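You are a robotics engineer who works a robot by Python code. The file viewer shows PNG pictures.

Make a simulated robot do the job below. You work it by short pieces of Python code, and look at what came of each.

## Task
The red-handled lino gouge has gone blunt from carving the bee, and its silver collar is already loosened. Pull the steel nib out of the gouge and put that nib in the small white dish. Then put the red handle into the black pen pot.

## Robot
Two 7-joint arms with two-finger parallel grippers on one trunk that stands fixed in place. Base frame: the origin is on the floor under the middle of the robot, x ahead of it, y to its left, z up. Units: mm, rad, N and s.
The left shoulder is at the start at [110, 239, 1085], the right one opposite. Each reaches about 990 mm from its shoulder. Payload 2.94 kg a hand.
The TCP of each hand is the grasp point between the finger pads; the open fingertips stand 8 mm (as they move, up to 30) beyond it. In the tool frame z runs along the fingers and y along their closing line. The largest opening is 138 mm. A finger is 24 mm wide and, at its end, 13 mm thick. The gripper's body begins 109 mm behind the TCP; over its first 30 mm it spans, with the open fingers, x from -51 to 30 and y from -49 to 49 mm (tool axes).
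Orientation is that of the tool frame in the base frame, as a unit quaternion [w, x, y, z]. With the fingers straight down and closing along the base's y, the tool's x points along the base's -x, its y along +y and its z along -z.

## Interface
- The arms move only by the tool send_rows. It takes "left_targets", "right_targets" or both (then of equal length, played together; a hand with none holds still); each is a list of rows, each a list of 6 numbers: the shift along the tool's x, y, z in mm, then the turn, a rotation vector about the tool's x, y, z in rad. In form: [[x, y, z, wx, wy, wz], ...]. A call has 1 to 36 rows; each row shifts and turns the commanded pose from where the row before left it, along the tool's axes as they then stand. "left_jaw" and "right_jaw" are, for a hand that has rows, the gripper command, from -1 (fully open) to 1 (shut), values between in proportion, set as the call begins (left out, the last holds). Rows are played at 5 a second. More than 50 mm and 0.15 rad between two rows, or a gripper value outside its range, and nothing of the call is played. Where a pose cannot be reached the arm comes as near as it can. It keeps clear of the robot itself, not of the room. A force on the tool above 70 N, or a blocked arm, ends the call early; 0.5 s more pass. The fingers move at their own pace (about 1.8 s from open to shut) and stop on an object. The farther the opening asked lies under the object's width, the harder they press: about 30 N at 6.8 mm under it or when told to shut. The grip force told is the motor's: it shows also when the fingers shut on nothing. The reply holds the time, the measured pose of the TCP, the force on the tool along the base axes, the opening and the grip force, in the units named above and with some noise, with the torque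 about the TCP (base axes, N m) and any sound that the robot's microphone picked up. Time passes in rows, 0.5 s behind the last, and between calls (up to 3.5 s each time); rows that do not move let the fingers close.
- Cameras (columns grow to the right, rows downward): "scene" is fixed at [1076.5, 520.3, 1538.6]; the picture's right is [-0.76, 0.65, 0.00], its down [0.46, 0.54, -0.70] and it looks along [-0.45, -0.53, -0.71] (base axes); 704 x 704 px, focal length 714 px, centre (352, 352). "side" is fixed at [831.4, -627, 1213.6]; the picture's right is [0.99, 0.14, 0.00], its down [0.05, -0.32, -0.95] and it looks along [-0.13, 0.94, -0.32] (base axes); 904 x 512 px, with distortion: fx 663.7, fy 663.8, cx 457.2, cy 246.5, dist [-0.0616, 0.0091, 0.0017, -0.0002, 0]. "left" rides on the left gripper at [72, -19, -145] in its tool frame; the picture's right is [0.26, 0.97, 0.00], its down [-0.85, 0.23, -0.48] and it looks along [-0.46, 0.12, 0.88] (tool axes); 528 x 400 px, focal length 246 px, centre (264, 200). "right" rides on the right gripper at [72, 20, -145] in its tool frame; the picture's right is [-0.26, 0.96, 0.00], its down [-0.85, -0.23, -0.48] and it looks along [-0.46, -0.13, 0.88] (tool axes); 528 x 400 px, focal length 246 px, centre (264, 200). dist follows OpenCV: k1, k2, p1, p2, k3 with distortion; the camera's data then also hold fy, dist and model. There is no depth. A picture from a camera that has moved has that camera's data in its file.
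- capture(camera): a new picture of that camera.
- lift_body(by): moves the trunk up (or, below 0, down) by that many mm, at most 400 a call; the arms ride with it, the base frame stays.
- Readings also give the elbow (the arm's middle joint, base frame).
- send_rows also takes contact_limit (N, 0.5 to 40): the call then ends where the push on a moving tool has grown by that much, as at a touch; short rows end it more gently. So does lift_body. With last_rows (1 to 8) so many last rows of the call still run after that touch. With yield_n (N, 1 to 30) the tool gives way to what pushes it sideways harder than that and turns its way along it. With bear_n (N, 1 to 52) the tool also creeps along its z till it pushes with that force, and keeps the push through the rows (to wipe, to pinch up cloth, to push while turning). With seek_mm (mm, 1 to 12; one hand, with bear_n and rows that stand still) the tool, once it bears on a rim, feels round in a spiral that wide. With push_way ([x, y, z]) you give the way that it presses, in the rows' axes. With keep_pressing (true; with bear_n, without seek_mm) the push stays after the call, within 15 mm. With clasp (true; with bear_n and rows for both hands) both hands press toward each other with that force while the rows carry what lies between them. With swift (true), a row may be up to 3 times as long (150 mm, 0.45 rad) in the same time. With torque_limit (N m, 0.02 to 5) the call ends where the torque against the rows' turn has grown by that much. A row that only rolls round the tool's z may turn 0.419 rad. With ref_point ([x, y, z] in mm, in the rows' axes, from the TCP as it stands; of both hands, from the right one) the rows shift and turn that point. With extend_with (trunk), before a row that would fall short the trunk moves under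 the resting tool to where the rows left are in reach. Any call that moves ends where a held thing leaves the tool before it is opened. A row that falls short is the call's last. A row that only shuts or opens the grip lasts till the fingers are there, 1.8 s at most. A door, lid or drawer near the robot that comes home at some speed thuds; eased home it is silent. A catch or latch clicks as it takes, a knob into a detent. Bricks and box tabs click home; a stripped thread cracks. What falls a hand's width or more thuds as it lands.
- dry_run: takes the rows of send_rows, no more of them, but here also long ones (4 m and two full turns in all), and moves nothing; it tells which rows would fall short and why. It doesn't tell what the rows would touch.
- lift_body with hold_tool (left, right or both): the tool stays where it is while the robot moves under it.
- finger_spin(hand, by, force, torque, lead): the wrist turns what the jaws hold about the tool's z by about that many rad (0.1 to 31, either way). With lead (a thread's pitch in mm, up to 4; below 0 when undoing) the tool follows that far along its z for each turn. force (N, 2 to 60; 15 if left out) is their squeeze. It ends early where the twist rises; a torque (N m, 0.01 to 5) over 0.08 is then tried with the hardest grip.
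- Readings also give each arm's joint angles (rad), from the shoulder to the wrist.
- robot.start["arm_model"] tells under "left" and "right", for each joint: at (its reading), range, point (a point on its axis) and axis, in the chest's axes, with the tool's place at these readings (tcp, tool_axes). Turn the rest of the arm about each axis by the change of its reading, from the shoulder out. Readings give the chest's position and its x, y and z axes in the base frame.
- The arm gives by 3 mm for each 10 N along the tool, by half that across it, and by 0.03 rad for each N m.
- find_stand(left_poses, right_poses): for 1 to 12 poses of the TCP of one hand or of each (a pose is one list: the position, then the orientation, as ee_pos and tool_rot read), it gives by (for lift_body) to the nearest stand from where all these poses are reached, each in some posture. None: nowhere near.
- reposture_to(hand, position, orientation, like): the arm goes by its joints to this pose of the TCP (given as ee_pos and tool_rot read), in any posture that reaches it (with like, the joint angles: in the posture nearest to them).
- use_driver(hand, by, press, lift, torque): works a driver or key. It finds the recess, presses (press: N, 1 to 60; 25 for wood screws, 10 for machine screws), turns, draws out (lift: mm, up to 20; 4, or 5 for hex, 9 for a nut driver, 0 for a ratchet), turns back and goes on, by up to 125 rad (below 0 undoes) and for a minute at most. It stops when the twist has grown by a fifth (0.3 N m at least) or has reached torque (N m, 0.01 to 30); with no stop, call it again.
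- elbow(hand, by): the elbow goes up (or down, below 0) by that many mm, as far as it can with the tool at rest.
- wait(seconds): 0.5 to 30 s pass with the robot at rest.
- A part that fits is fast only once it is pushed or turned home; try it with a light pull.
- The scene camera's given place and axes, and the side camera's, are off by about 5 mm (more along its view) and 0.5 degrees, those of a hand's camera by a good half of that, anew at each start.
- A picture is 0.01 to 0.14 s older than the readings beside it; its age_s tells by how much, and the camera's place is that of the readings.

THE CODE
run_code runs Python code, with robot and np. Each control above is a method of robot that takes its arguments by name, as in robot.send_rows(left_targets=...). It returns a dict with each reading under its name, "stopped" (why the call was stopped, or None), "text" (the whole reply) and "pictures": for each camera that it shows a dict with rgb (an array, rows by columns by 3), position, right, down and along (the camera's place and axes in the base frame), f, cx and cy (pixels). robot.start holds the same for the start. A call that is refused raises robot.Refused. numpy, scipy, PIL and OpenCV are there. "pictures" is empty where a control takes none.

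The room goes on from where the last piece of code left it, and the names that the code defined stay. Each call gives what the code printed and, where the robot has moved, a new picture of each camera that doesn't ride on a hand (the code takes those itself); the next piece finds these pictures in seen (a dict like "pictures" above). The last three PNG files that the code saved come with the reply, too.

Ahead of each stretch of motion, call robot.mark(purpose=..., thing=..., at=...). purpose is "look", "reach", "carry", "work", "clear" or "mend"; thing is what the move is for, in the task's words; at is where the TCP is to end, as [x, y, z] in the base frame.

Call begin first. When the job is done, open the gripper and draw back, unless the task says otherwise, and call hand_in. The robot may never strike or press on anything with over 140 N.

Request:
begin()

```text
The code runs in /workdir/runs/start0.
clock: 0.0
left_ee_pos: [632.0, 341.6, 1165.5]
left_tool_rot: [0.0, -0.001, 1.0, 0.0]
left_wrist_force: [0.2, 1.0, -0.6]
left_ft_torque: [0.02, 0.02, 0.02]
left_width: 138.2
left_gripper_force: 0.1
left_joint angles: [2.155, 1.269, -1.306, 1.421, 2.012, -2.011, 0.731]
left_elbow: [341.2, 471.6, 1261.9]
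right_ee_pos: [572.1, -140.6, 1119.7]
right_tool_rot: [-0.001, 0.0, 1.0, 0.001]
right_wrist_force: [0.1, -0.4, 0.8]
right_ft_torque: [0.02, 0.04, 0.0]
right_width: 138.1
right_gripper_force: 0.0
right_joint angles: [1.977, 0.997, -1.07, 1.384, -1.269, 2.011, -2.208]
right_elbow: [416.9, -407.3, 1220.7]
trunk travel left (down, up): [-231.0, 503.0]
chest position: [67.2, -0.2, 1059.9]
chest axes: [[0.9828, 0.0, -0.1846], [0.0, 1.0, -0.0001], [0.1846, 0.0001, 0.9828]]
at 0 s; pictures: scene, side
```

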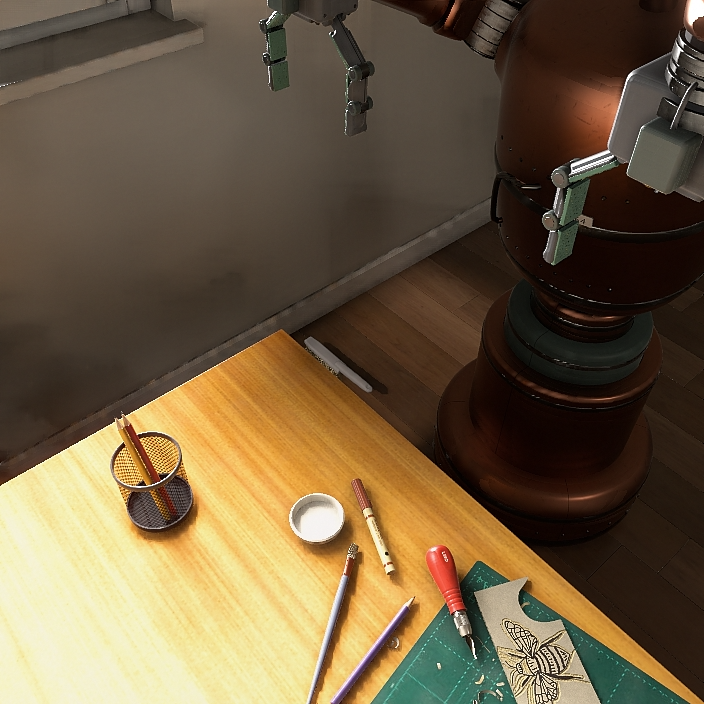

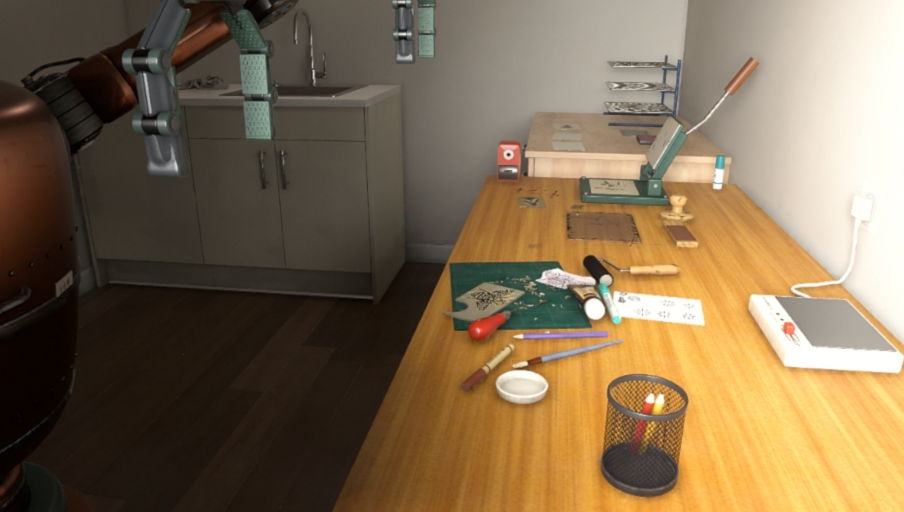

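```python
import numpy as np, cv2
from PIL import Image
st=robot.start
print(st.keys())
for k,v in st.items():
    if k not in('pictures','text'): print(k,v)
for c,p in st['pictures'].items():
    print(c,{k:(v if k!='rgb' else v.shape) for k,v in p.items()})
def crop(p,box,s,name):
    im=Image.fromarray(p['rgb']).crop(box)
    im=im.resize((im.width*s,im.height*s),Image.LANCZOS); im.save(name)
crop(st['pictures']['scene'],(380,520,560,700),5,'a.png')
crop(st['pictures']['side'],(430,270,580,370),6,'b.png')
l=robot.capture(camera='left'); r=robot.capture(camera='right')
print(l['text'])
Image.fromarray(np.hstack([l['pictures']['left']['rgb'],r['pictures']['right']['rgb']])).save('c.png')
```

```text
dict_keys(['stopped', 'text', 'clock', 'left_ee_pos', 'left_tool_rot', 'left_wrist_force', 'left_ft_torque', 'left_width', 'left_gripper_force', 'left_joint angles', 'left_elbow', 'right_ee_pos', 'right_tool_rot', 'right_wrist_force', 'right_ft_torque', 'right_width', 'right_gripper_force', 'right_joint angles', 'right_elbow', 'trunk travel left (down, up)', 'chest position', 'chest axes', 'pictures', 'arm_model'])
stopped None
clock 0.0
left_ee_pos [632.0, 341.6, 1165.5]
left_tool_rot [0.0, -0.001, 1.0, 0.0]
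left_wrist_force [0.2, 1.0, -0.6]
left_ft_torque [0.02, 0.02, 0.02]
left_width 138.2
left_gripper_force 0.1
left_joint angles [2.155, 1.269, -1.306, 1.421, 2.012, -2.011, 0.731]
left_elbow [341.2, 471.6, 1261.9]
right_ee_pos [572.1, -140.6, 1119.7]
right_tool_rot [-0.001, 0.0, 1.0, 0.001]
right_wrist_force [0.1, -0.4, 0.8]
right_ft_torque [0.02, 0.04, 0.0]
right_width 138.1
right_gripper_force 0.0
right_joint angles [1.977, 0.997, -1.07, 1.384, -1.269, 2.011, -2.208]
right_elbow [416.9, -407.3, 1220.7]
trunk travel left (down, up) [-231.0, 503.0]
chest position [67.2, -0.2, 1059.9]
chest axes [[0.9828, 0.0, -0.1846], [0.0, 1.0, -0.0001], [0.1846, 0.0001, 0.9828]]
arm_model {'left': {'at': [2.15513, 1.26868, -1.30568, 1.42035, 2.01167, -2.0101, 0.73199], 'range': [[-1.15192, 2.96706], [-0.40143, 2.56563], [-2.56563, 2.56563], [0.03491, 2.51327], [-2.86234, 2.86234], [-2.00713, 2.00713], [-3.00197, 3.00197]], 'point': [[19.5, 174.8, 0.1], [37.7, 238.7, 32.5], [90.8, 316.8, 93.4], [230.9, 476.2, 250.3], [307.8, 434.6, 325.1], [487.9, 341.4, 460.7], [498.1, 341.4, 406.6]], 'axis': [[0.0001, -0.9553, -0.2956], [-0.5519, -0.2466, 0.7966], [-0.4722, -0.695, -0.5423], [0.7128, 0.061, -0.6988], [-0.5836, 0.6042, -0.5425], [-0.6561, -0.7445, -0.1235], [-0.185, 0.0, 0.9827]], 'slides': [False, False, False, False, False, False, False], 'tcp': [535.5, 341.4, 208.1], 'tool_axes': [[-0.9827, -0.0011, -0.185], [-0.0011, 1.0, -0.0002], [0.185, 0.0, -0.9827]]}, 'right': {'at': [1.97833, 0.99728, -1.06954, 1.38352, -1.26938, 2.00992, -2.20854], 'range': [[-1.15192, 2.96706], [-0.40143, 2.56563], [-2.56563, 2.56563], [0.03491, 2.51327], [-2.86234, 2.86234], [-2.00713, 2.00713], [-3.00197, 3.00197]], 'point': [[19.5, -175.0, 0.1], [39.6, -240.0, 29.2], [118.6, -298.8, 83.2], [313.4, -409.5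, 222.8], [383.3, -350.4, 292.5], [437.7, -140.6, 404.6], [447.9, -140.6, 350.5]], 'axis': [[-0.0001, -0.9554, 0.2954], [0.3967, -0.2712, -0.877], [0.7037, -0.5237, 0.4802], [-0.6311, -0.1502, 0.761], [0.4517, 0.7265, 0.5179], [-0.7896, 0.5958, -0.1471], [0.184, 0.0011, -0.9829]], 'slides': [False, False, False, False, False, False, False], 'tcp': [485.0, -140.3, 152.0], 'tool_axes': [[-0.9829, 0.0005, -0.184], [0.0003, 1.0, 0.0012], [0.184, 0.0011, -0.9829]]}}
scene {'position': array([1076.5,  520.3, 1538.6]), 'right': array([-0.7626,  0.6468,  0.    ]), 'down': array([ 0.4616,  0.5442, -0.7005]), 'along': array([-0.4531, -0.5342, -0.7136]), 'f': 713.6, 'cx': 352.0, 'cy': 352.0, 'age_s': 0.115, 'rgb': (704, 704, 3)}
right {'position': array([ 498. , -121.2, 1265. ]), 'right': array([ 2.62e-01,  9.65e-01, -3.00e-04]), 'down': array([ 0.8494, -0.2304,  0.4749]), 'along': array([ 0.4583, -0.1247, -0.88  ]), 'f': 246.0, 'cx': 264.0, 'cy': 200.0, 'age_s': 0.116, 'rgb': (400, 528, 3)}
left {'position': array([ 561. ,  323. , 1312.1]), 'right': array([-2.621e-01,  9.650e-01, -7.000e-04]), 'down': array([0.8486, 0.2309, 0.4758]), 'along': array([ 0.4594,  0.1241, -0.8795]), 'f': 246.0, 'cx': 264.0, 'cy': 200.0, 'age_s': 0.109, 'rgb': (400, 528, 3)}
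side {'position': array([ 831.4, -627. , 1213.6]), 'right': array([0.9898, 0.1425, 0.    ]), 'down': array([ 0.0461, -0.32  , -0.9463]), 'along': array([-0.1348,  0.9367, -0.3233]), 'f': 663.7, 'cx': 457.2, 'cy': 246.5, 'fy': 663.8, 'dist': array([-0.0616,  0.0091,  0.0017, -0.0002,  0.    ]), 'model': 'radial', 'age_s': 0.117, 'rgb': (512, 904, 3)}
taken
at 0 s; pictures: a.png, b.png, c.png
```

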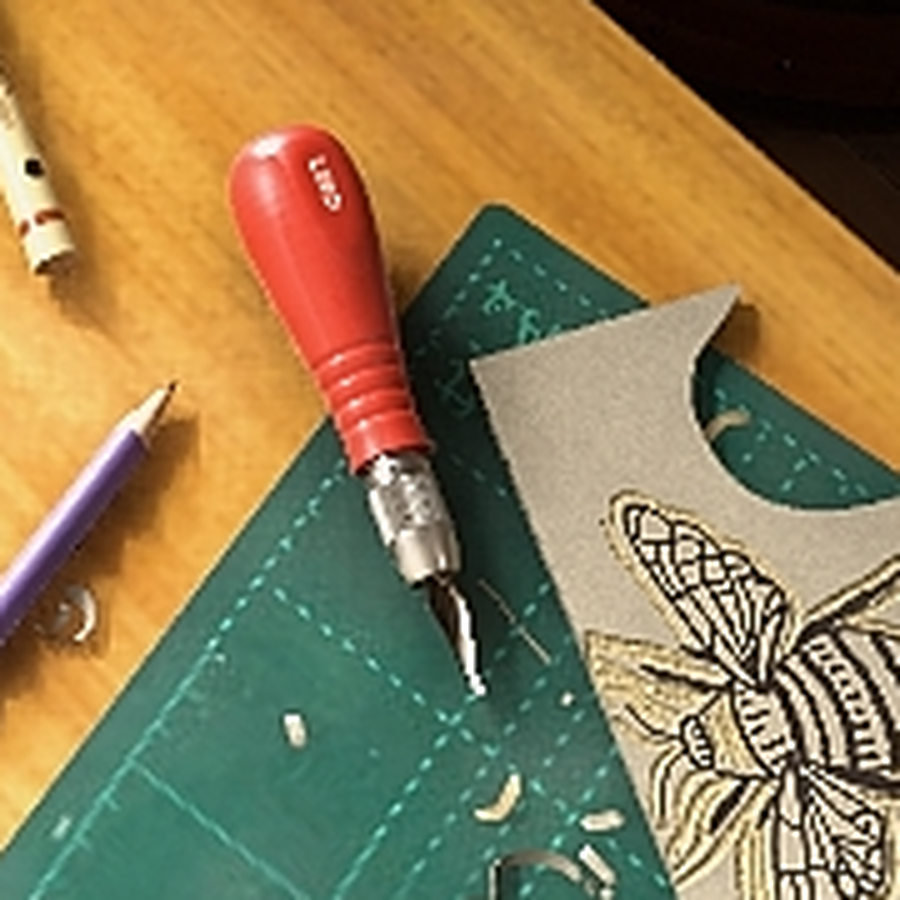

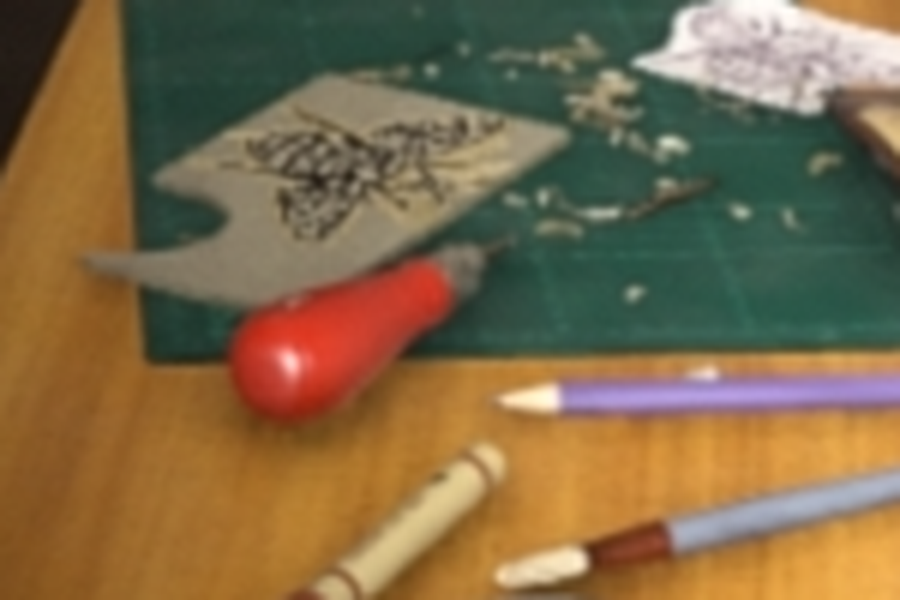

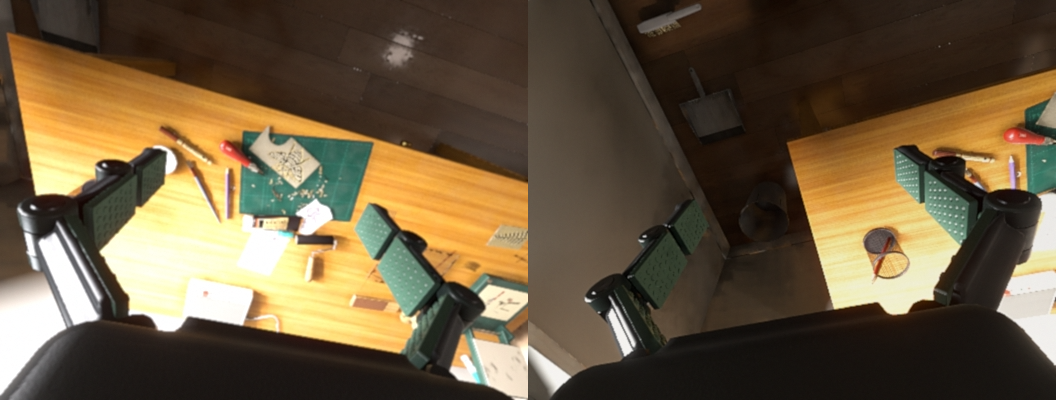

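```python
P0=dict(st['pictures']); P0['left']=l['pictures']['left']; P0['right']=r['pictures']['right']
def ray(p,u,v):
    fy=p.get('fy',p['f'])
    if 'dist' in p:
        K=np.array([[p['f'],0,p['cx']],[0,fy,p['cy']],[0,0,1.]])
        x,y=cv2.undistortPoints(np.array([[[u,v]]],float),K,np.array(p['dist'],float))[0,0]
    else: x,y=(u-p['cx'])/p['f'],(v-p['cy'])/fy
    d=x*np.array(p['right'])+y*np.array(p['down'])+np.array(p['along'])
    return np.array(p['position'],float),d/np.linalg.norm(d)
def proj(p,X):
    d=np.array(X,float)-p['position']; z=d@p['along']; x=d@p['right']/z; y=d@p['down']/z
    if 'dist' in p:
        k1,k2,p1,p2,k3=p['dist']; r2=x*x+y*y; c=1+k1*r2+k2*r2*r2+k3*r2**3
        x,y=x*c+2*p1*x*y+p2*(r2+2*x*x), y*c+p1*(r2+2*y*y)+2*p2*x*y
    return np.array([p['cx']+p['f']*x,p['cy']+p.get('fy',p['f'])*y])
def tri(obs):
    A=np.zeros((3,3));b=np.zeros(3)
    for p,u,v in obs:
        o,d=ray(p,u,v); M=np.eye(3)-np.outer(d,d); A+=M;b+=M@o
    X=np.linalg.solve(A,b)
    return X.round(1),[(proj(p,X)-[u,v]).round(1) for p,u,v in obs]
def onz(p,u,v,z):
    o,d=ray(p,u,v); return (o+d*(z-o[2])/d[2]).round(1)
S,D,L0,R0=P0['scene'],P0['side'],P0['left'],P0['right']
print('pencil tip',tri([(S,380+177/5,520+381/5),(D,430+493/6,270+401/6)]))
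print('mat corner',tri([(S,380+493/5,520+200/5),(D,430+146/6,270+362/6)]))
print('lino tip',tri([(S,380+739/5,520+286/5),(D,430+80/6,270+260/6)]))
print('nib tip',tri([(S,380+480/5,520+695/5),(D,430+514/6,270+240/6)]))
print('bulb centre',tri([(S,380+300/5,520+195/5),(D,430+288/6,270+362/6)]))
print('dish',tri([(S,317,517),(D,522,383)]))
print('pot rim',tri([(S,146,460),(D,647,397)]))
crop(S,(90,390,410,570),3,'a.png')
crop(D,(440,330,720,510),4,'b.png')
crop(L0,(140,100,340,240),5,'c.png')
```

```text
pencil tip (array([782.5, 282.9, 759.8]), [array([-1.6,  1.3]), array([-1.4, -0.6])])
mat corner (array([692.1, 298.3, 757. ]), [array([-1.1,  1.1]), array([-1. , -0.6])])
lino tip (array([666.1, 351.2, 760.3]), [array([-1.1,  1.1]), array([-0.9, -0.6])])
nib tip (array([782.5, 376.6, 762.2]), [array([-1.4,  1.2]), array([-1. , -0.5])])
bulb centre (array([732.4, 272.4, 772. ]), [array([-0.8,  0.8]), array([-0.8, -0.4])])
dish (array([805.9, 133.3, 768.6]), [array([-0.7,  0.6]), array([-0.8, -0.3])])
pot rim (array([939.7, -16.4, 849.7]), [array([-0.2,  0.1]), array([-0.3, -0.1])])
at 0 s; pictures: a.png, b.png, c.png
```

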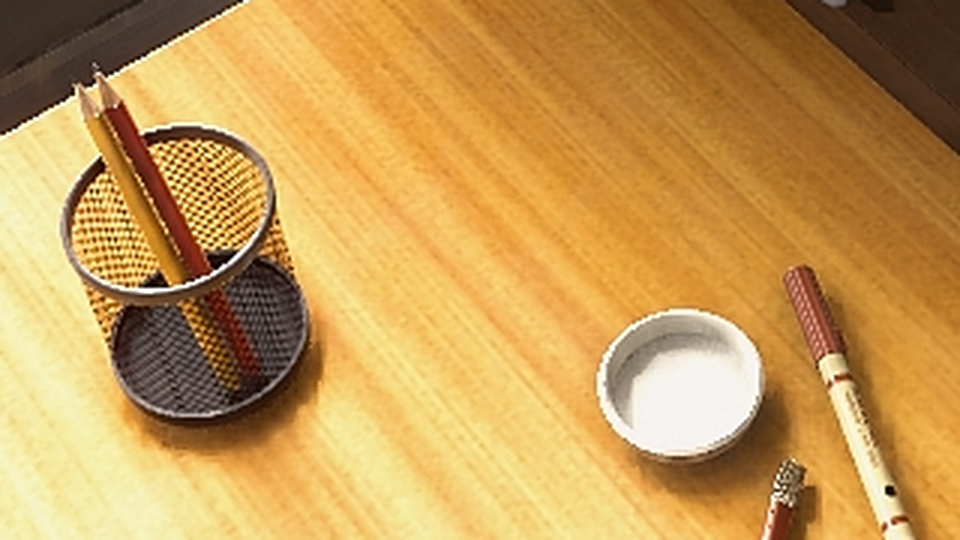

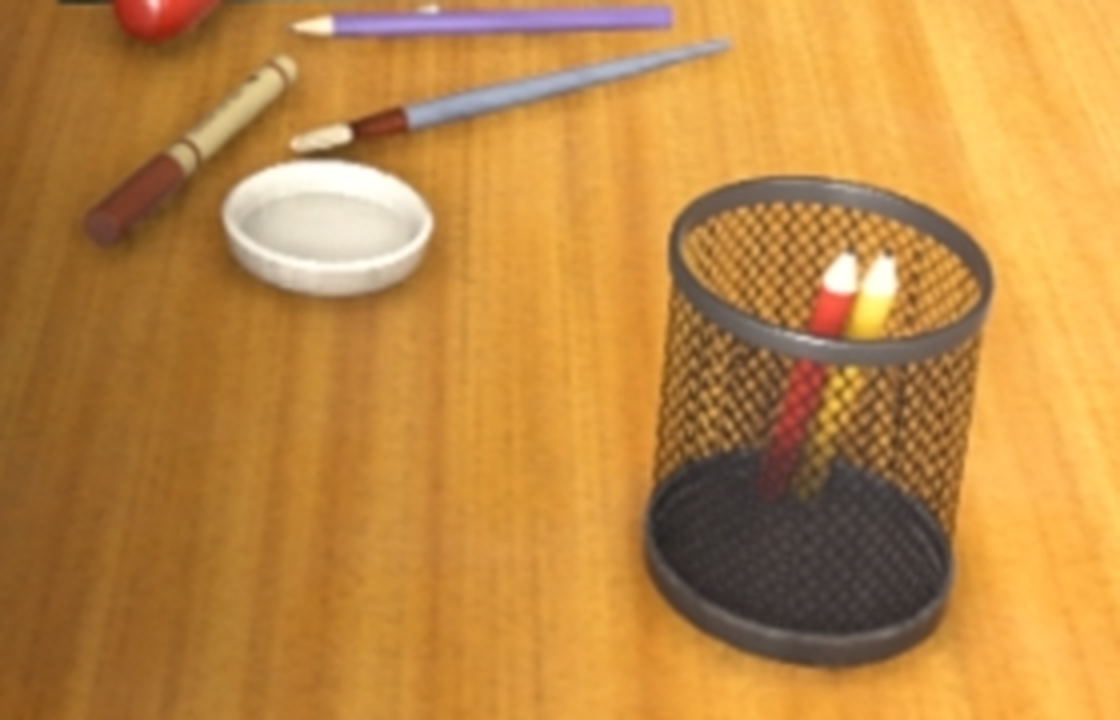

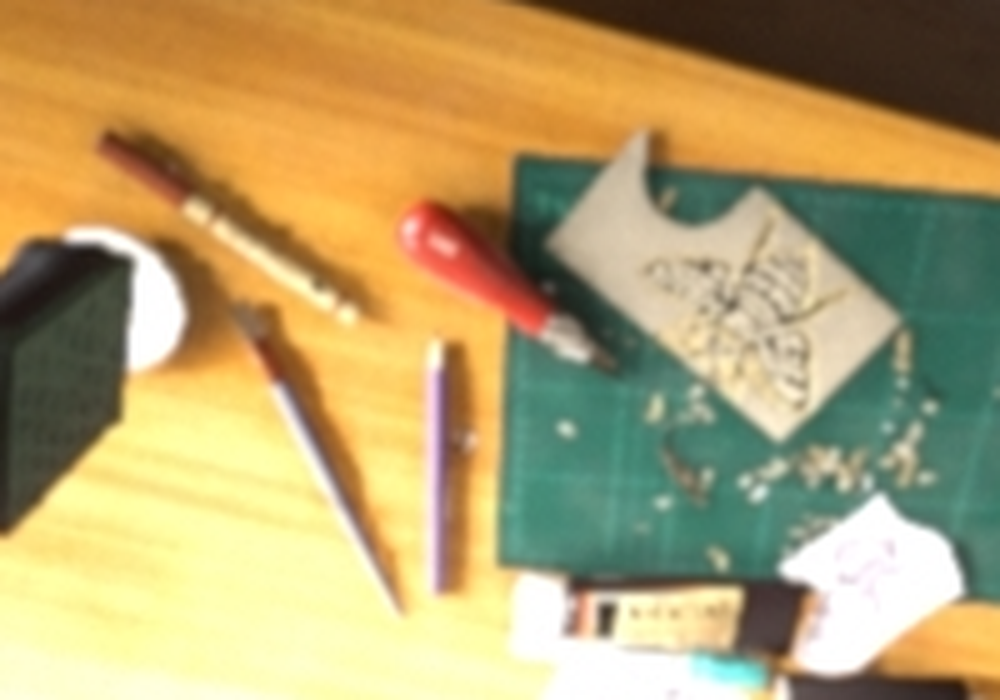

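```python
from scipy.spatial.transform import Rotation as Rot, Slerp
def cap(c,n=4):
    ps=[robot.capture(camera=c)['pictures'][c] for _ in range(n)]
    p=dict(ps[-1]); p['rgb']=np.mean([q['rgb'] for q in ps],0).round().astype(np.uint8)
    for k in('position','right','down','along'): p[k]=np.mean([q[k] for q in ps],0)
    return p
print(robot.capture(camera='scene').keys())
S=cap('scene');D=cap('side');L0=cap('left');R0=cap('right')
print('red tip',tri([(S,90+96/3,390+63/3),(D,440+850/4,330+250/4)]))
print('yel tip',tri([(S,90+78/3,390+80/3),(D,440+888/4,330+252/4)]))
print('red bot',tri([(S,90+250/3,390+378/3),(D,440+772/4,330+497/4)]))
print('yel bot',tri([(S,90+232/3,390+390/3),(D,440+806/4,330+500/4)]))
for nm,(u,v) in dict(l=(62,228),r=(275,195),t=(185,124),b=(150,303)).items(): print(nm,onz(S,90+u/3,390+v/3,850))
for nm,(u,v) in dict(l=(597,385),r=(766,380),t=(683,309),b=(680,455)).items(): print(nm,onz(S,90+u/3,390+v/3,769))
for nm,(u,v,z) in dict(butt=(283,126,771),bulbL=(231,205,770),bulbR=(367,175,770),neck=(390,458,766),collar=(433,578,764),tip=(480,695,762)).items(): print(nm,onz(S,380+u/5,520+v/5,z))
def quat(R):
    x,y,z,w=Rot.from_matrix(R).as_quat(); return [w,x,y,z]
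def mat(q): return Rot.from_quat([q[1],q[2],q[3],q[0]]).as_matrix()
def frame(x,z):
    z=np.array(z,float);z/=np.linalg.norm(z);x=np.array(x,float);x-=z*(x@z);x/=np.linalg.norm(x)
    return np.column_stack([x,np.cross(z,x),z])
def rows_from(p0,R0_,poses):
    out=[];p,R=np.array(p0,float),R0_
    for q,Q in poses:
        out.append([float(a) for a in list(R.T@(np.array(q)-p))+list(Rot.from_matrix(R.T@Q).as_rotvec())]); p,R=np.array(q,float),Q
    return out
Z=np.array([0,0,1.])
d=np.array([0.433,0.901,0]);th=np.radians(45)
Rg=frame(d*np.cos(th)+Z*np.sin(th),d*np.sin(th)-Z*np.cos(th))
B=np.array([733,274,770.]);pg=B-22*Rg[:,2]
pR=np.array(st['right_ee_pos']);RR=mat(st['right_tool_rot'])
pL=np.array(st['left_ee_pos']);RL=mat(st['left_tool_rot'])
for az in(0,15,-15):
    h=np.array([np.cos(np.radians(az)),np.sin(np.radians(az)),0])
    Rp=frame(-h*np.sin(th)-Z*np.cos(th),h*np.cos(th)-Z*np.sin(th))
    pp=np.array([930,-12,855.])-22*Rp[:,2]
    rows=rows_from(pR,RR,[(pg-80*Rg[:,2],Rg),(pg,Rg),(pg+[0,-60,70],Rg),(pp+[0,0,120],Rp),(pp,Rp)])
    print(az,robot.dry_run(right_targets=rows)['text'])
for s in(1,-1):
    Rn=frame(s*d,-Z); pn=B+[0,-60,70]+102*d+24*Z
    print(s,robot.dry_run(left_targets=rows_from(pL,RL,[(pn+60*Z,Rn),(pn,Rn),(pn+40*d,Rn),([810,140,850],Rn),([810,140,790],Rn)]))['text'])
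crop(R0,(310,200,410,300),8,'a.png')
crop(S,(440,590,500,670),12,'b.png')
```

```text
dict_keys(['stopped', 'text', 'taken', 'pictures'])
red tip (array([934.3, -69.4, 886.6]), [array([-0.6,  0.3]), array([-0.8, -0.2])])
yel tip (array([943.5, -67.2, 885.4]), [array([-0.6,  0.3]), array([-0.8, -0.2])])
red bot (array([937.2,  11.4, 759.2]), [array([ 0.2, -0.1]), array([0.2, 0. ])])
yel bot (array([946.1,  11.4, 759.1]), [array([-0.1,  0.1]), array([-0.1, -0.1])])
l [975.2 -35.3 850. ]
r [903.7   4.7 850. ]
t [913.2 -49.8 850. ]
b [965.8  17.8 850. ]
l [832.4 112.7 769. ]
r [778.  155.7 769. ]
t [782.8 106.8 769. ]
b [826.2 159.7 769. ]
butt [720.8 256.7 771. ]
bulbL [744.2 263.  770. ]
bulbR [714.3 278.3 770. ]
neck [758.6 328.7 766. ]
collar [770.3 353.2 764. ]
tip [780.4 376.7 762. ]
0 every row is in reach
15 every row is in reach
-15 every row is in reach
1 every row is in reach
-1 every row is in reach
at 0 s; pictures: scene, side, a.png, b.png
```

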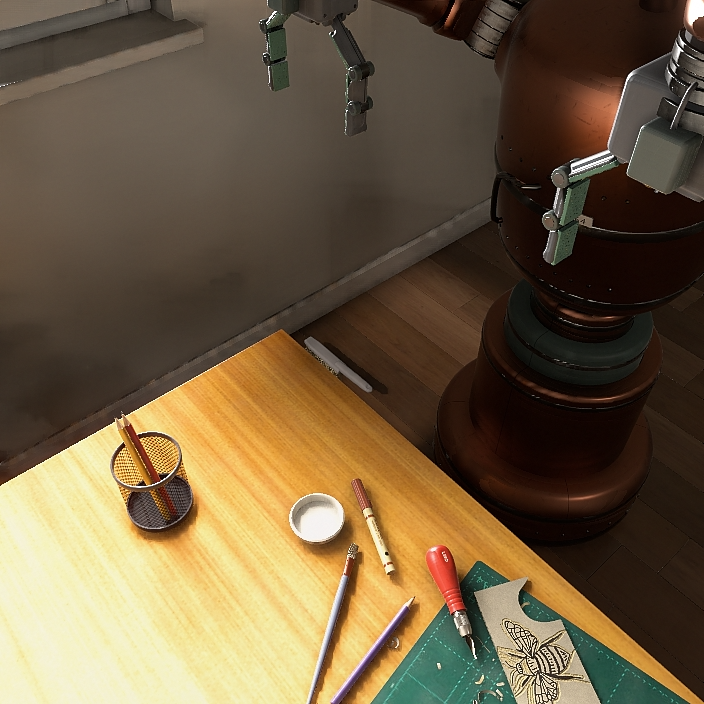

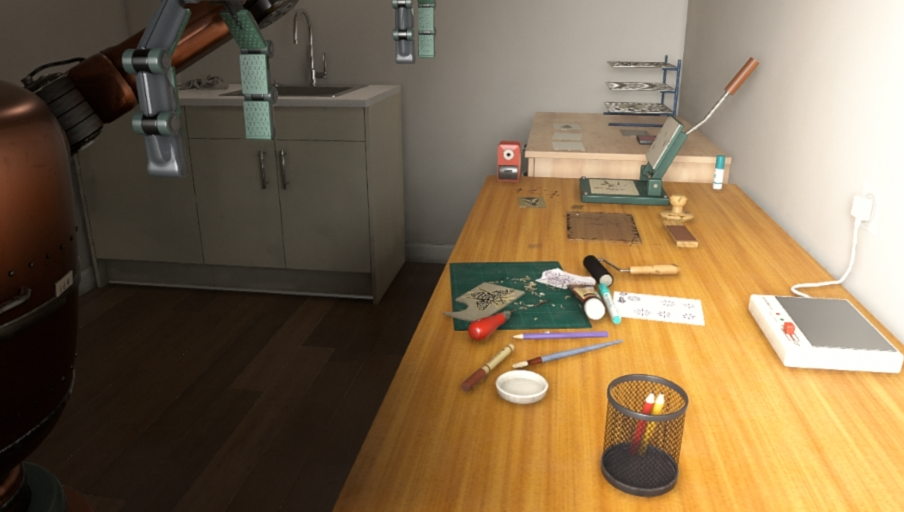

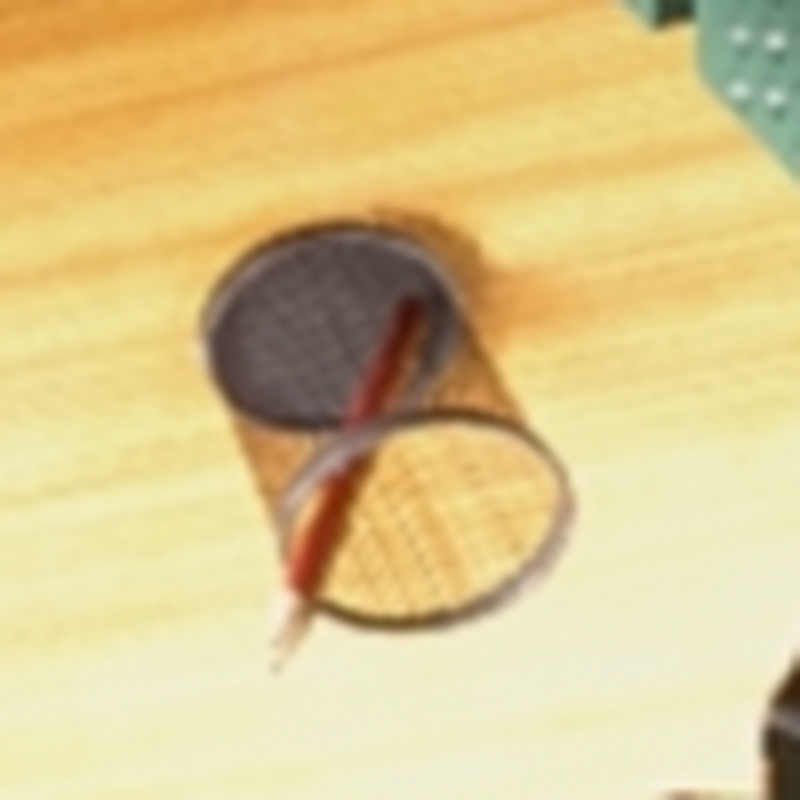

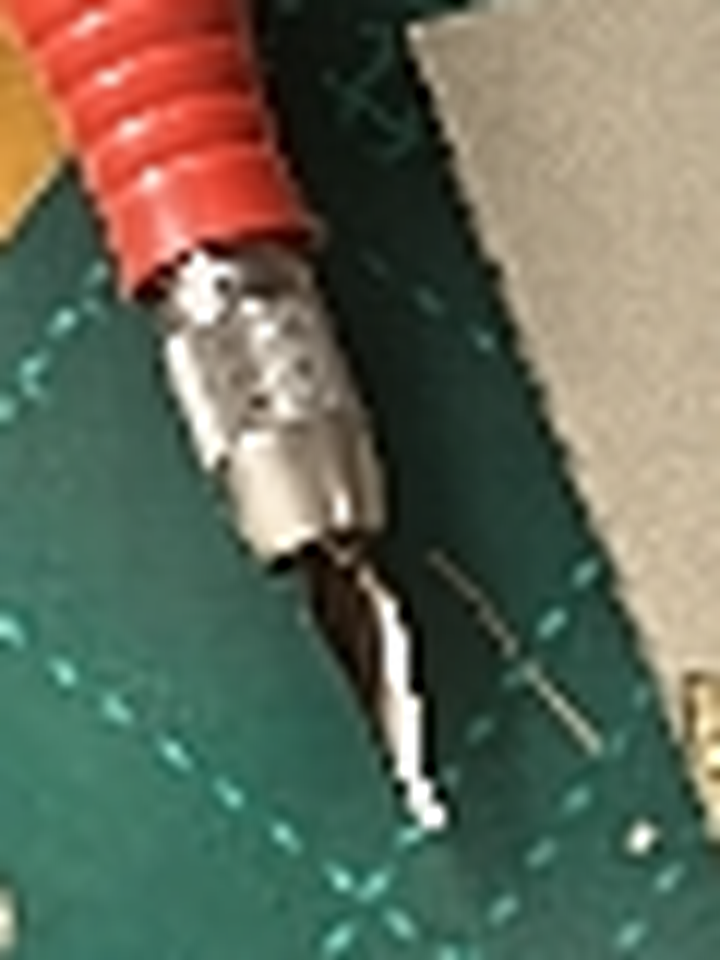

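```python
from PIL import ImageDraw
def show(p,box,s,name,pts=(),lines=(),gamma=1):
    a=p['rgb'] if gamma==1 else (255*(p['rgb']/255.)**gamma).astype(np.uint8)
    im=Image.fromarray(a).crop(box); im=im.resize((im.width*s,im.height*s),Image.BICUBIC); dr=ImageDraw.Draw(im)
    f=lambda X:tuple((proj(p,X)-box[:2])*s)
    for X in pts:
        u,v=f(X); dr.line([u-6,v,u+6,v],fill=(0,255,255)); dr.line([u,v-6,u,v+6],fill=(0,255,255))
    for ln in lines: dr.line([f(X) for X in ln],fill=(255,0,255))
    if name: im.save(name)
    return im
def pads(p,R,w,tip,ln=40):
    return [[p+R@np.array([x,s*w/2,z]) for x,z in[(-12,tip-ln),(-12,tip),(12,tip),(12,tip-ln)]] for s in(1,-1)]
ln=pads(pR,RR,138,8)+pads(pL,RL,138,8)
show(S,(240,0,620,290),3,'a.png',lines=ln,gamma=.7)
show(D,(110,0,460,200),3,'b.png',lines=ln,gamma=.7)
show(L0,(100,100,440,290),4,'c.png',lines=ln[2:],pts=[[782.5, 282.9, 759.8],[692.1, 298.3, 757.],[666.1, 351.2, 760.3],[782.5, 376.6, 762.2],[732.4, 272.4, 772.]])
```

```text
at 0 s; pictures: a.png, b.png, c.png
```

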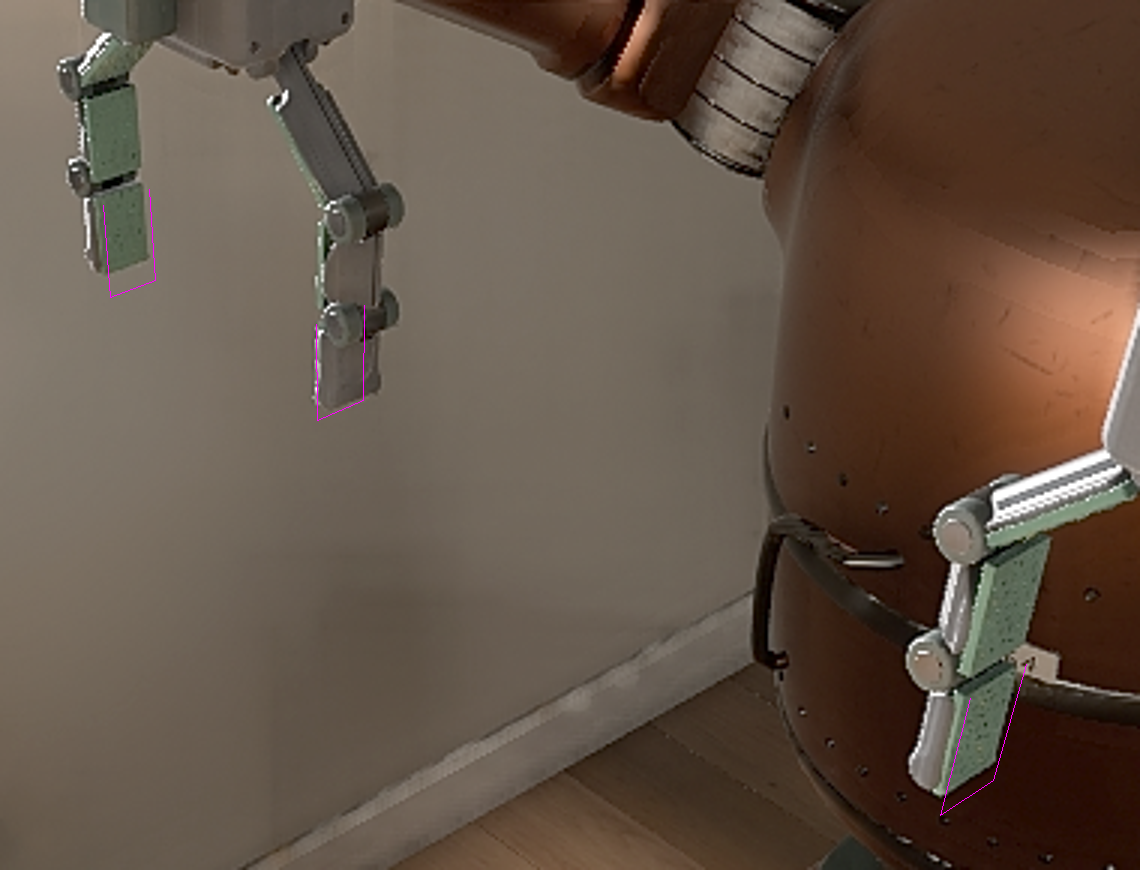

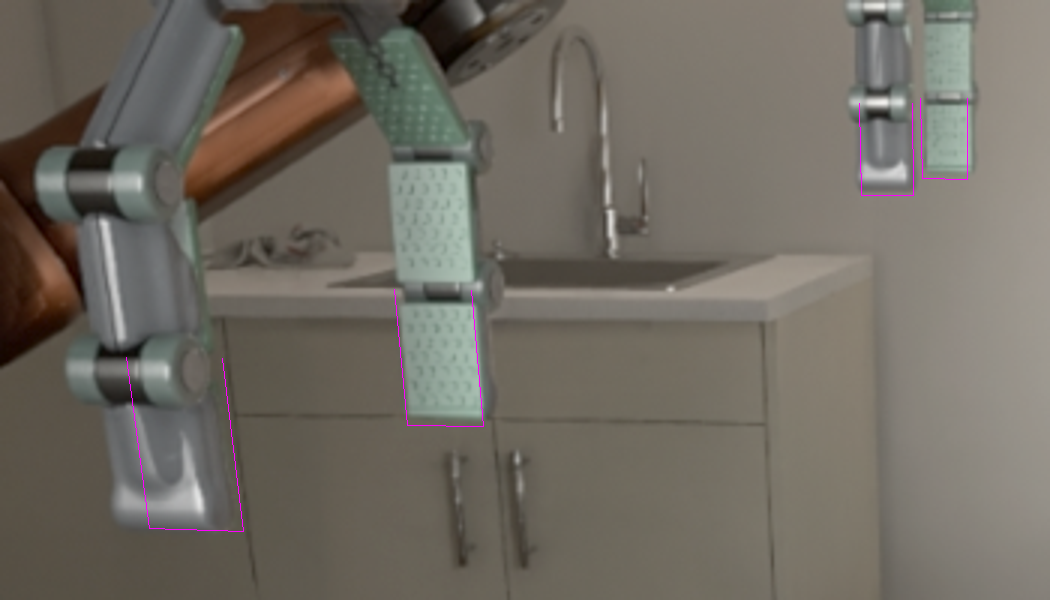

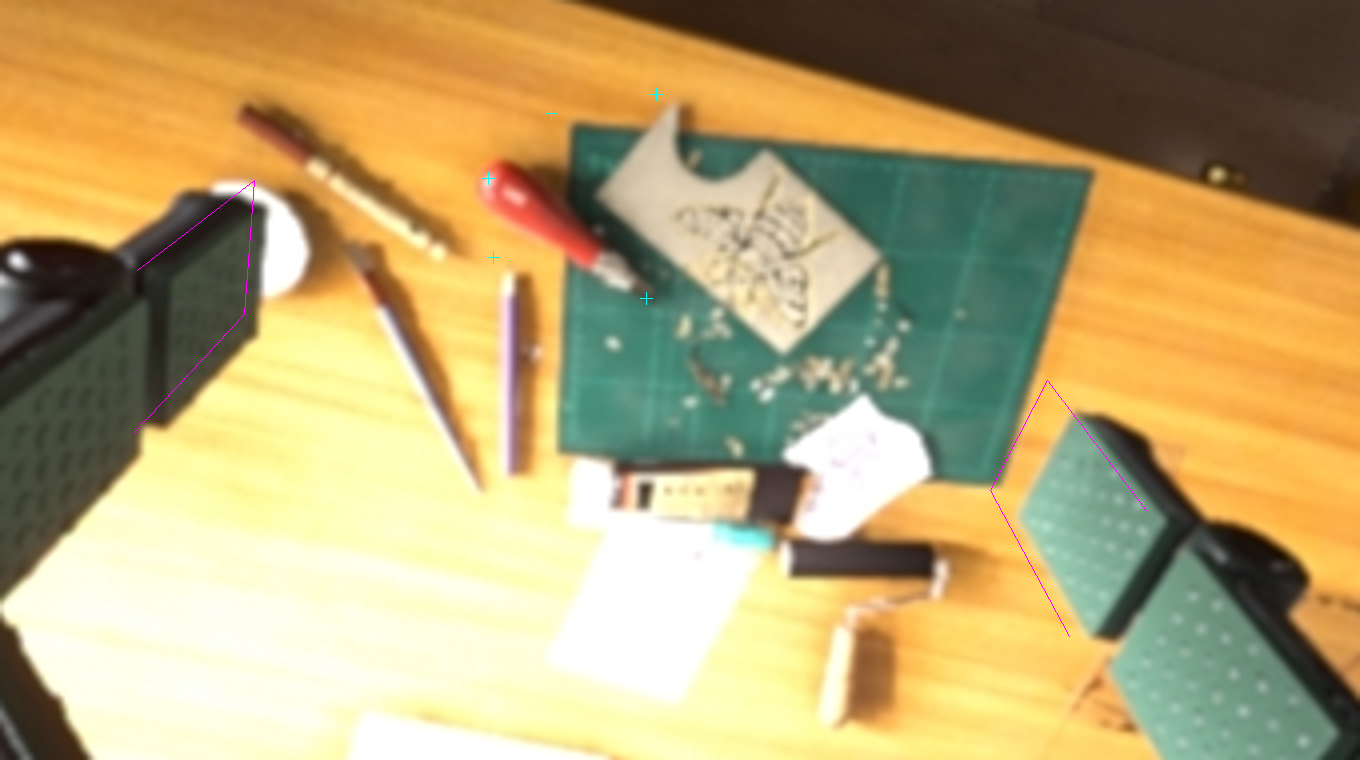

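```python
def tiles(items,name,s=8,half=30,cols=3,gamma=.7):
    W=2*half*s; rows=(len(items)+cols-1)//cols
    out=Image.new('RGB',(W*cols,W*rows))
    for i,(p,u,v) in enumerate(items):
        box=(u-half,v-half,u+half,v+half)
        im=show(p,box,s,None,gamma=gamma); dr=ImageDraw.Draw(im)
        for k in range(box[0],box[2]):
            if k%10==0: dr.line([(k-box[0])*s,0,(k-box[0])*s,8],fill='cyan'); dr.text(((k-box[0])*s+2,8),str(k),fill='cyan')
        for k in range(box[1],box[3]):
            if k%10==0: dr.line([0,(k-box[1])*s,8,(k-box[1])*s],fill='cyan'); dr.text((10,(k-box[1])*s-4),str(k),fill='cyan')
        out.paste(im,((i%cols)*W,(i//cols)*W))
    out.save(name)
tiles([(L0,150,175),(L0,375,230),(R0,160,225),(R0,385,172),(S,278,78),(S,562,245)],'a.png')
tiles([(D,258,120),(D,427,45),(R0,500,135),(R0,262,145),(S,282,335),(L0,30,45)],'b.png')
```

```text
at 0 s; pictures: a.png, b.png
```

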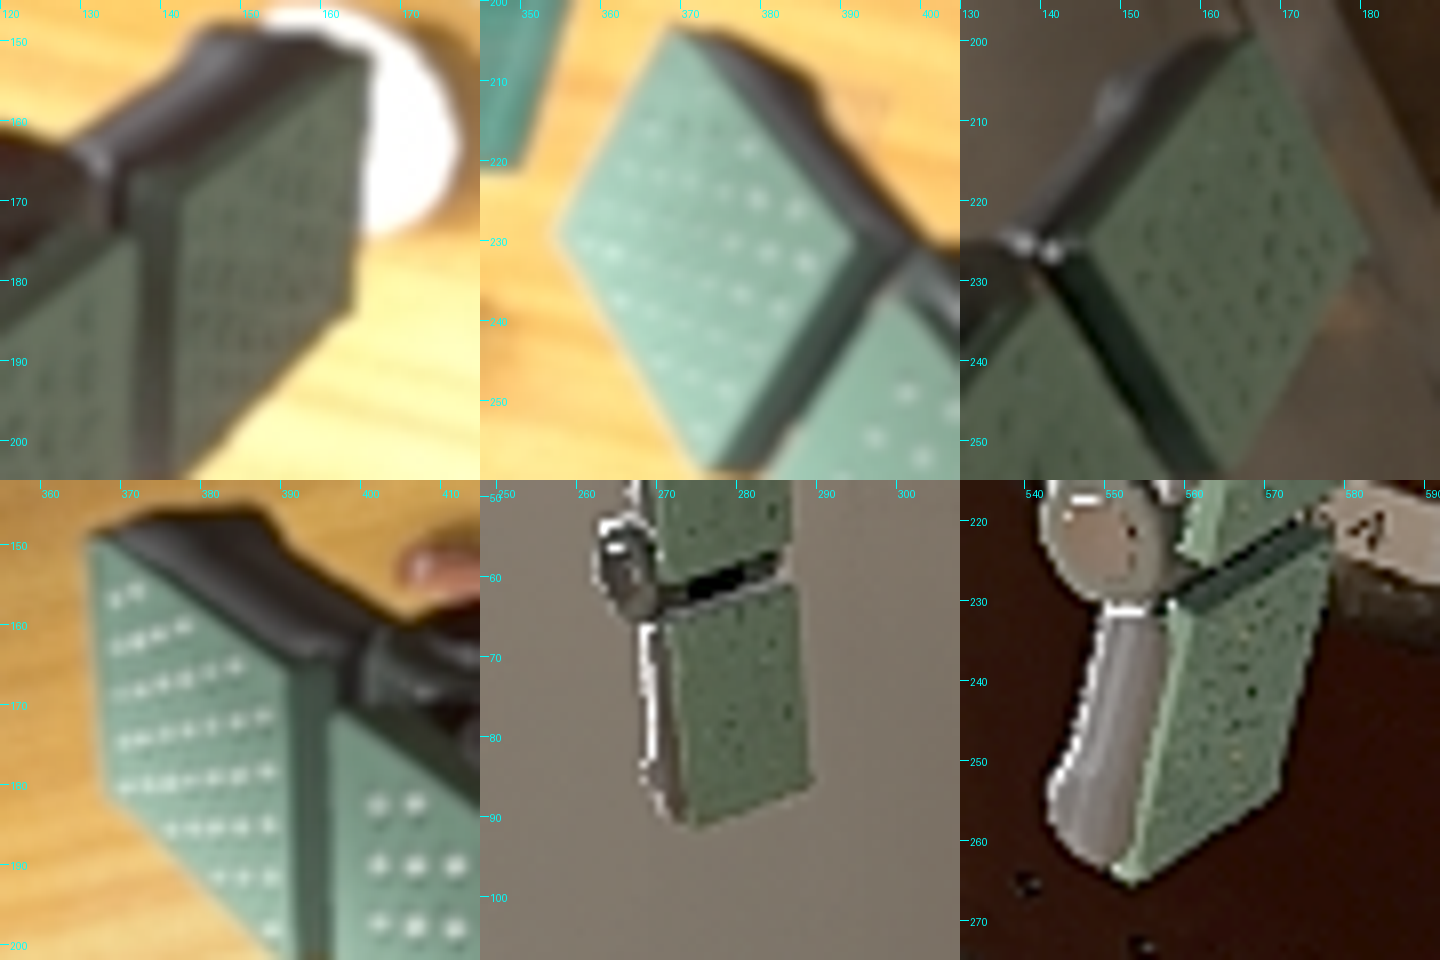

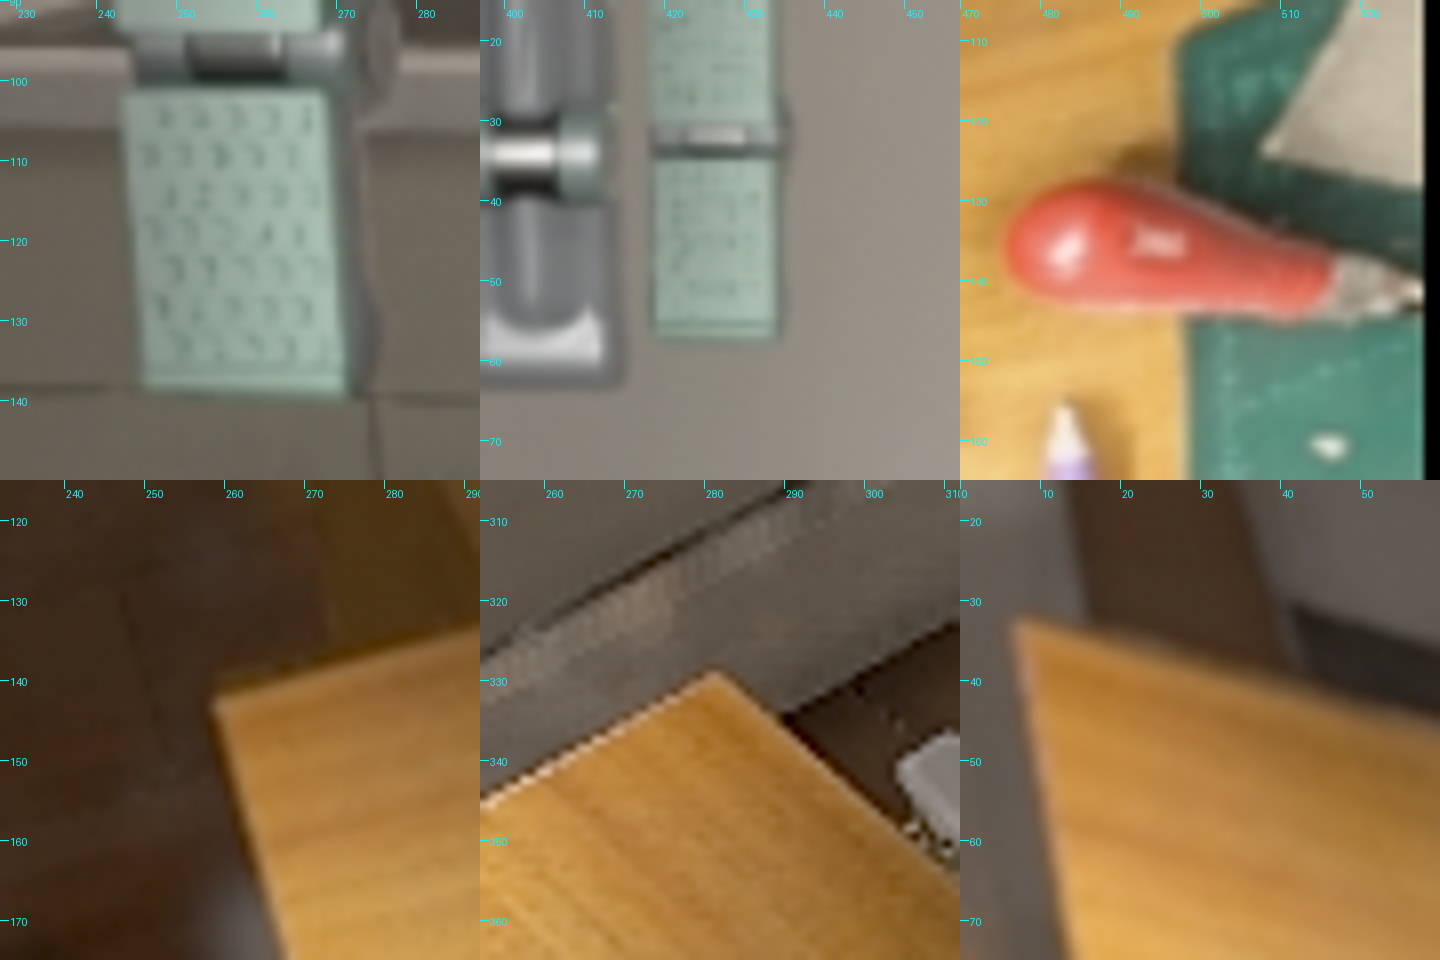

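```python
from scipy.optimize import least_squares
S['cam']='scene';D['cam']='side';L0['cam']='left';R0['cam']='right'
cams=['scene','side','left','right']; CAL={c:np.zeros(6) for c in cams}
def cor(p,cal=None):
    e=(cal or CAL)[p['cam']]; A=np.column_stack([p['right'],p['down'],p['along']])
    q=dict(p); q['position']=p['position']+A@e[:3]; A=A@Rot.from_rotvec(e[3:]).as_matrix()
    q['right'],q['down'],q['along']=A.T; return q
# pad obs: pic,(p,R),sx,sy,base?,u,v
hl,hr=(pL,RL),(pR,RR)
# keep hand pictures tied to the start pose
def tie(p,h):
    return p
PO=[(L0,hl,1,-1,0,166.6,152.5),(L0,hl,-1,-1,0,164.4,184),(L0,hl,1,-1,1,142.8,170),(L0,hl,1,1,0,368.5,203.4),(L0,hl,-1,1,0,354,229.2),(L0,hl,1,1,1,392,229.8),
(R0,hr,1,-1,0,166.5,199.4),(R0,hr,-1,-1,0,181.4,225.9),(R0,hr,1,-1,1,145.6,226.9),(R0,hr,1,1,0,365.6,148.9),(R0,hr,-1,1,0,368,181.6),(R0,hr,1,1,1,390.9,166),
(S,hr,-1,-1,0,274.9,91.6),(S,hr,1,-1,0,289.6,86.1),(S,hr,-1,-1,1,272.7,65.7),(S,hr,1,-1,1,287.6,60.9),
(S,hl,-1,-1,0,554.1,265.7),(S,hl,1,-1,0,572.1,254),(S,hl,-1,-1,1,560.7,231.9),(S,hl,1,-1,1,579.1,221.2),
(D,hr,1,1,0,245.8,138.8),(D,hr,-1,1,0,271.4,139.5),(D,hr,1,1,1,243.3,101.2),(D,hr,-1,1,1,269,101.2),
(D,hl,1,1,0,418.9,57.1),(D,hl,-1,1,0,434.4,57.1),(D,hl,1,1,1,418.6,34.8),(D,hl,-1,1,1,434,34.8)]
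PT={'table':[(R0,258.6,143),(S,281.5,328.8),(L0,6.5,32.2)],
'pencil':[(S,415.4,596.2),(D,512.0,336.8),(L0,227.7,166.7),(R0,483,153.5)],
'linoc':[(S,474.2,592),(L0,249,148.5),(R0,507.7,124)],
'linotip':[(S,527.8,577.2),(D,443.3,313.3),(L0,269.2,125.5)],
'mat':[(S,478.6,559.5),(D,454.3,330.3),(L0,243.2,130.7),(R0,496.8,110)],
'chip':[(S,438.8,666),(D,535.8,318.8),(L0,253.2,185.7),(R0,516.1,160.9)],
'mat2':[(D,449.5,262.5),(L0,373.5,142.5)],
'redtip':[(S,122,411),(D,652.5,392.5),(R0,310+272/8,200+650/8)],
'yeltip':[(S,116,416.7),(D,662,393),(R0,310+276/8,200+668/8)]}
for nm,p,h in(('L',L0,hl),('R',R0,hr)): print(nm,h[1].T@(p['position']-h[0]),(h[1].T@np.column_stack([p['right'],p['down'],p['along']])).T.round(4))
def BA():
    global CAL,PX,G
    names=list(PT); x0=np.r_[np.zeros(24),12,69,7.5,35,np.concatenate([tri(PT[n])[0] for n in names])]
    sig=np.r_[[4,4,7,.007,.007,.007]*2,[2.3,2.3,4,.004,.004,.004]*2]
    def res(x):
        cal={c:x[6*i:6*i+6] for i,c in enumerate(cams)}; a,w,zt,ln=x[24:28]
        r=[x[:24]/sig,(x[24:28]-[12,69,7.7,35])/[1,.6,.7,4]]
        for p,h,sx,sy,b,u,v in PO: r.append((proj(cor(p,cal),h[0]+h[1]@np.array([sx*a,sy*w,zt-b*ln]))-[u,v])/.6)
        for i,n in enumerate(names):
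            for p,u,v in PT[n]: r.append((proj(cor(p,cal),x[28+3*i:31+3*i])-[u,v])/.6)
        return np.concatenate(r)
    s=least_squares(res,x0,x_scale='jac',loss='soft_l1');x=s.x
    CAL={c:x[6*i:6*i+6] for i,c in enumerate(cams)};G=x[24:28];PX={n:x[28+3*i:31+3*i] for i,n in enumerate(names)}
    np.set_printoptions(suppress=True,precision=4,linewidth=150)
    print(CAL,G); print('rms',np.sqrt(np.mean(s.fun[28:]**2))*.6,np.abs(s.fun[28:]).max()*.6)
    for n in names: print(n,PX[n].round(1))
BA()
Sc,Dc=cor(S),cor(D)
print('nib tip',tri([(Sc,380+480/5,520+695/5),(Dc,430+514/6,270+240/6)]))
print('bulb centre',tri([(Sc,380+299/5,520+192/5),(Dc,430+288/6,270+362/6),(cor(R0),485.5,135.3)]))
print('dish',tri([(Sc,317.2,517.3),(Dc,522,383.5)]))
print('pot rim',tri([(Sc,146,460.5),(Dc,647.5,396.5)]))
```

```text
L [  71.03705796  -18.45796294 -146.6       ] [[ 2.602e-01  9.655e-01  7.000e-04]
 [-8.491e-01  2.292e-01 -4.758e-01]
 [-4.596e-01  1.232e-01  8.795e-01]]
R [  74.39041242   19.69041242 -145.11241918] [[-0.262   0.965   0.0017]
 [-0.8484 -0.2294 -0.4771]
 [-0.4601 -0.1265  0.8788]]
{'scene': array([-1.4698,  0.1945,  1.6399, -0.0078,  0.004 ,  0.0006]), 'side': array([-0.4611, -0.2499,  2.7074, -0.0022, -0.0012, -0.0029]), 'left': array([-2.7448, -3.4995,  3.2597,  0.0039, -0.0035, -0.0042]), 'right': array([-0.3704,  1.3819,  1.1325,  0.0004,  0.0002,  0.0021])} [11.8632 69.0418  7.5511 33.6839]
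rms 0.46622214998651756 1.9023102350251406
table [ 632.6 -170.2  749.1]
pencil [782.1 287.9 754.9]
linoc [726.7 327.6 754.1]
linotip [665.4 356.4 754.7]
mat [691.8 303.1 752.1]
chip [816.6 359.9 753.7]
mat2 [638.3 594.5 754.8]
redtip [934.7 -63.3 882.8]
yeltip [943.8 -61.5 881.6]
nib tip (array([782.4, 381.5, 757.4]), [array([-0.,  0.]), array([ 0., -0.])])
bulb centre (array([732.5, 276.5, 767.7]), [array([-0.1, -0.2]), array([ 0.5, -0.1]), array([ 0. , -0.3])])
dish (array([806. , 138.5, 763.1]), [array([ 0.3, -0.2]), array([0.3, 0.1])])
pot rim (array([940.6, -10.1, 846.2]), [array([ 0.5, -0.2]), array([0.6, 0.1])])
at 0 s; pictures: none, as the robot has not moved
```

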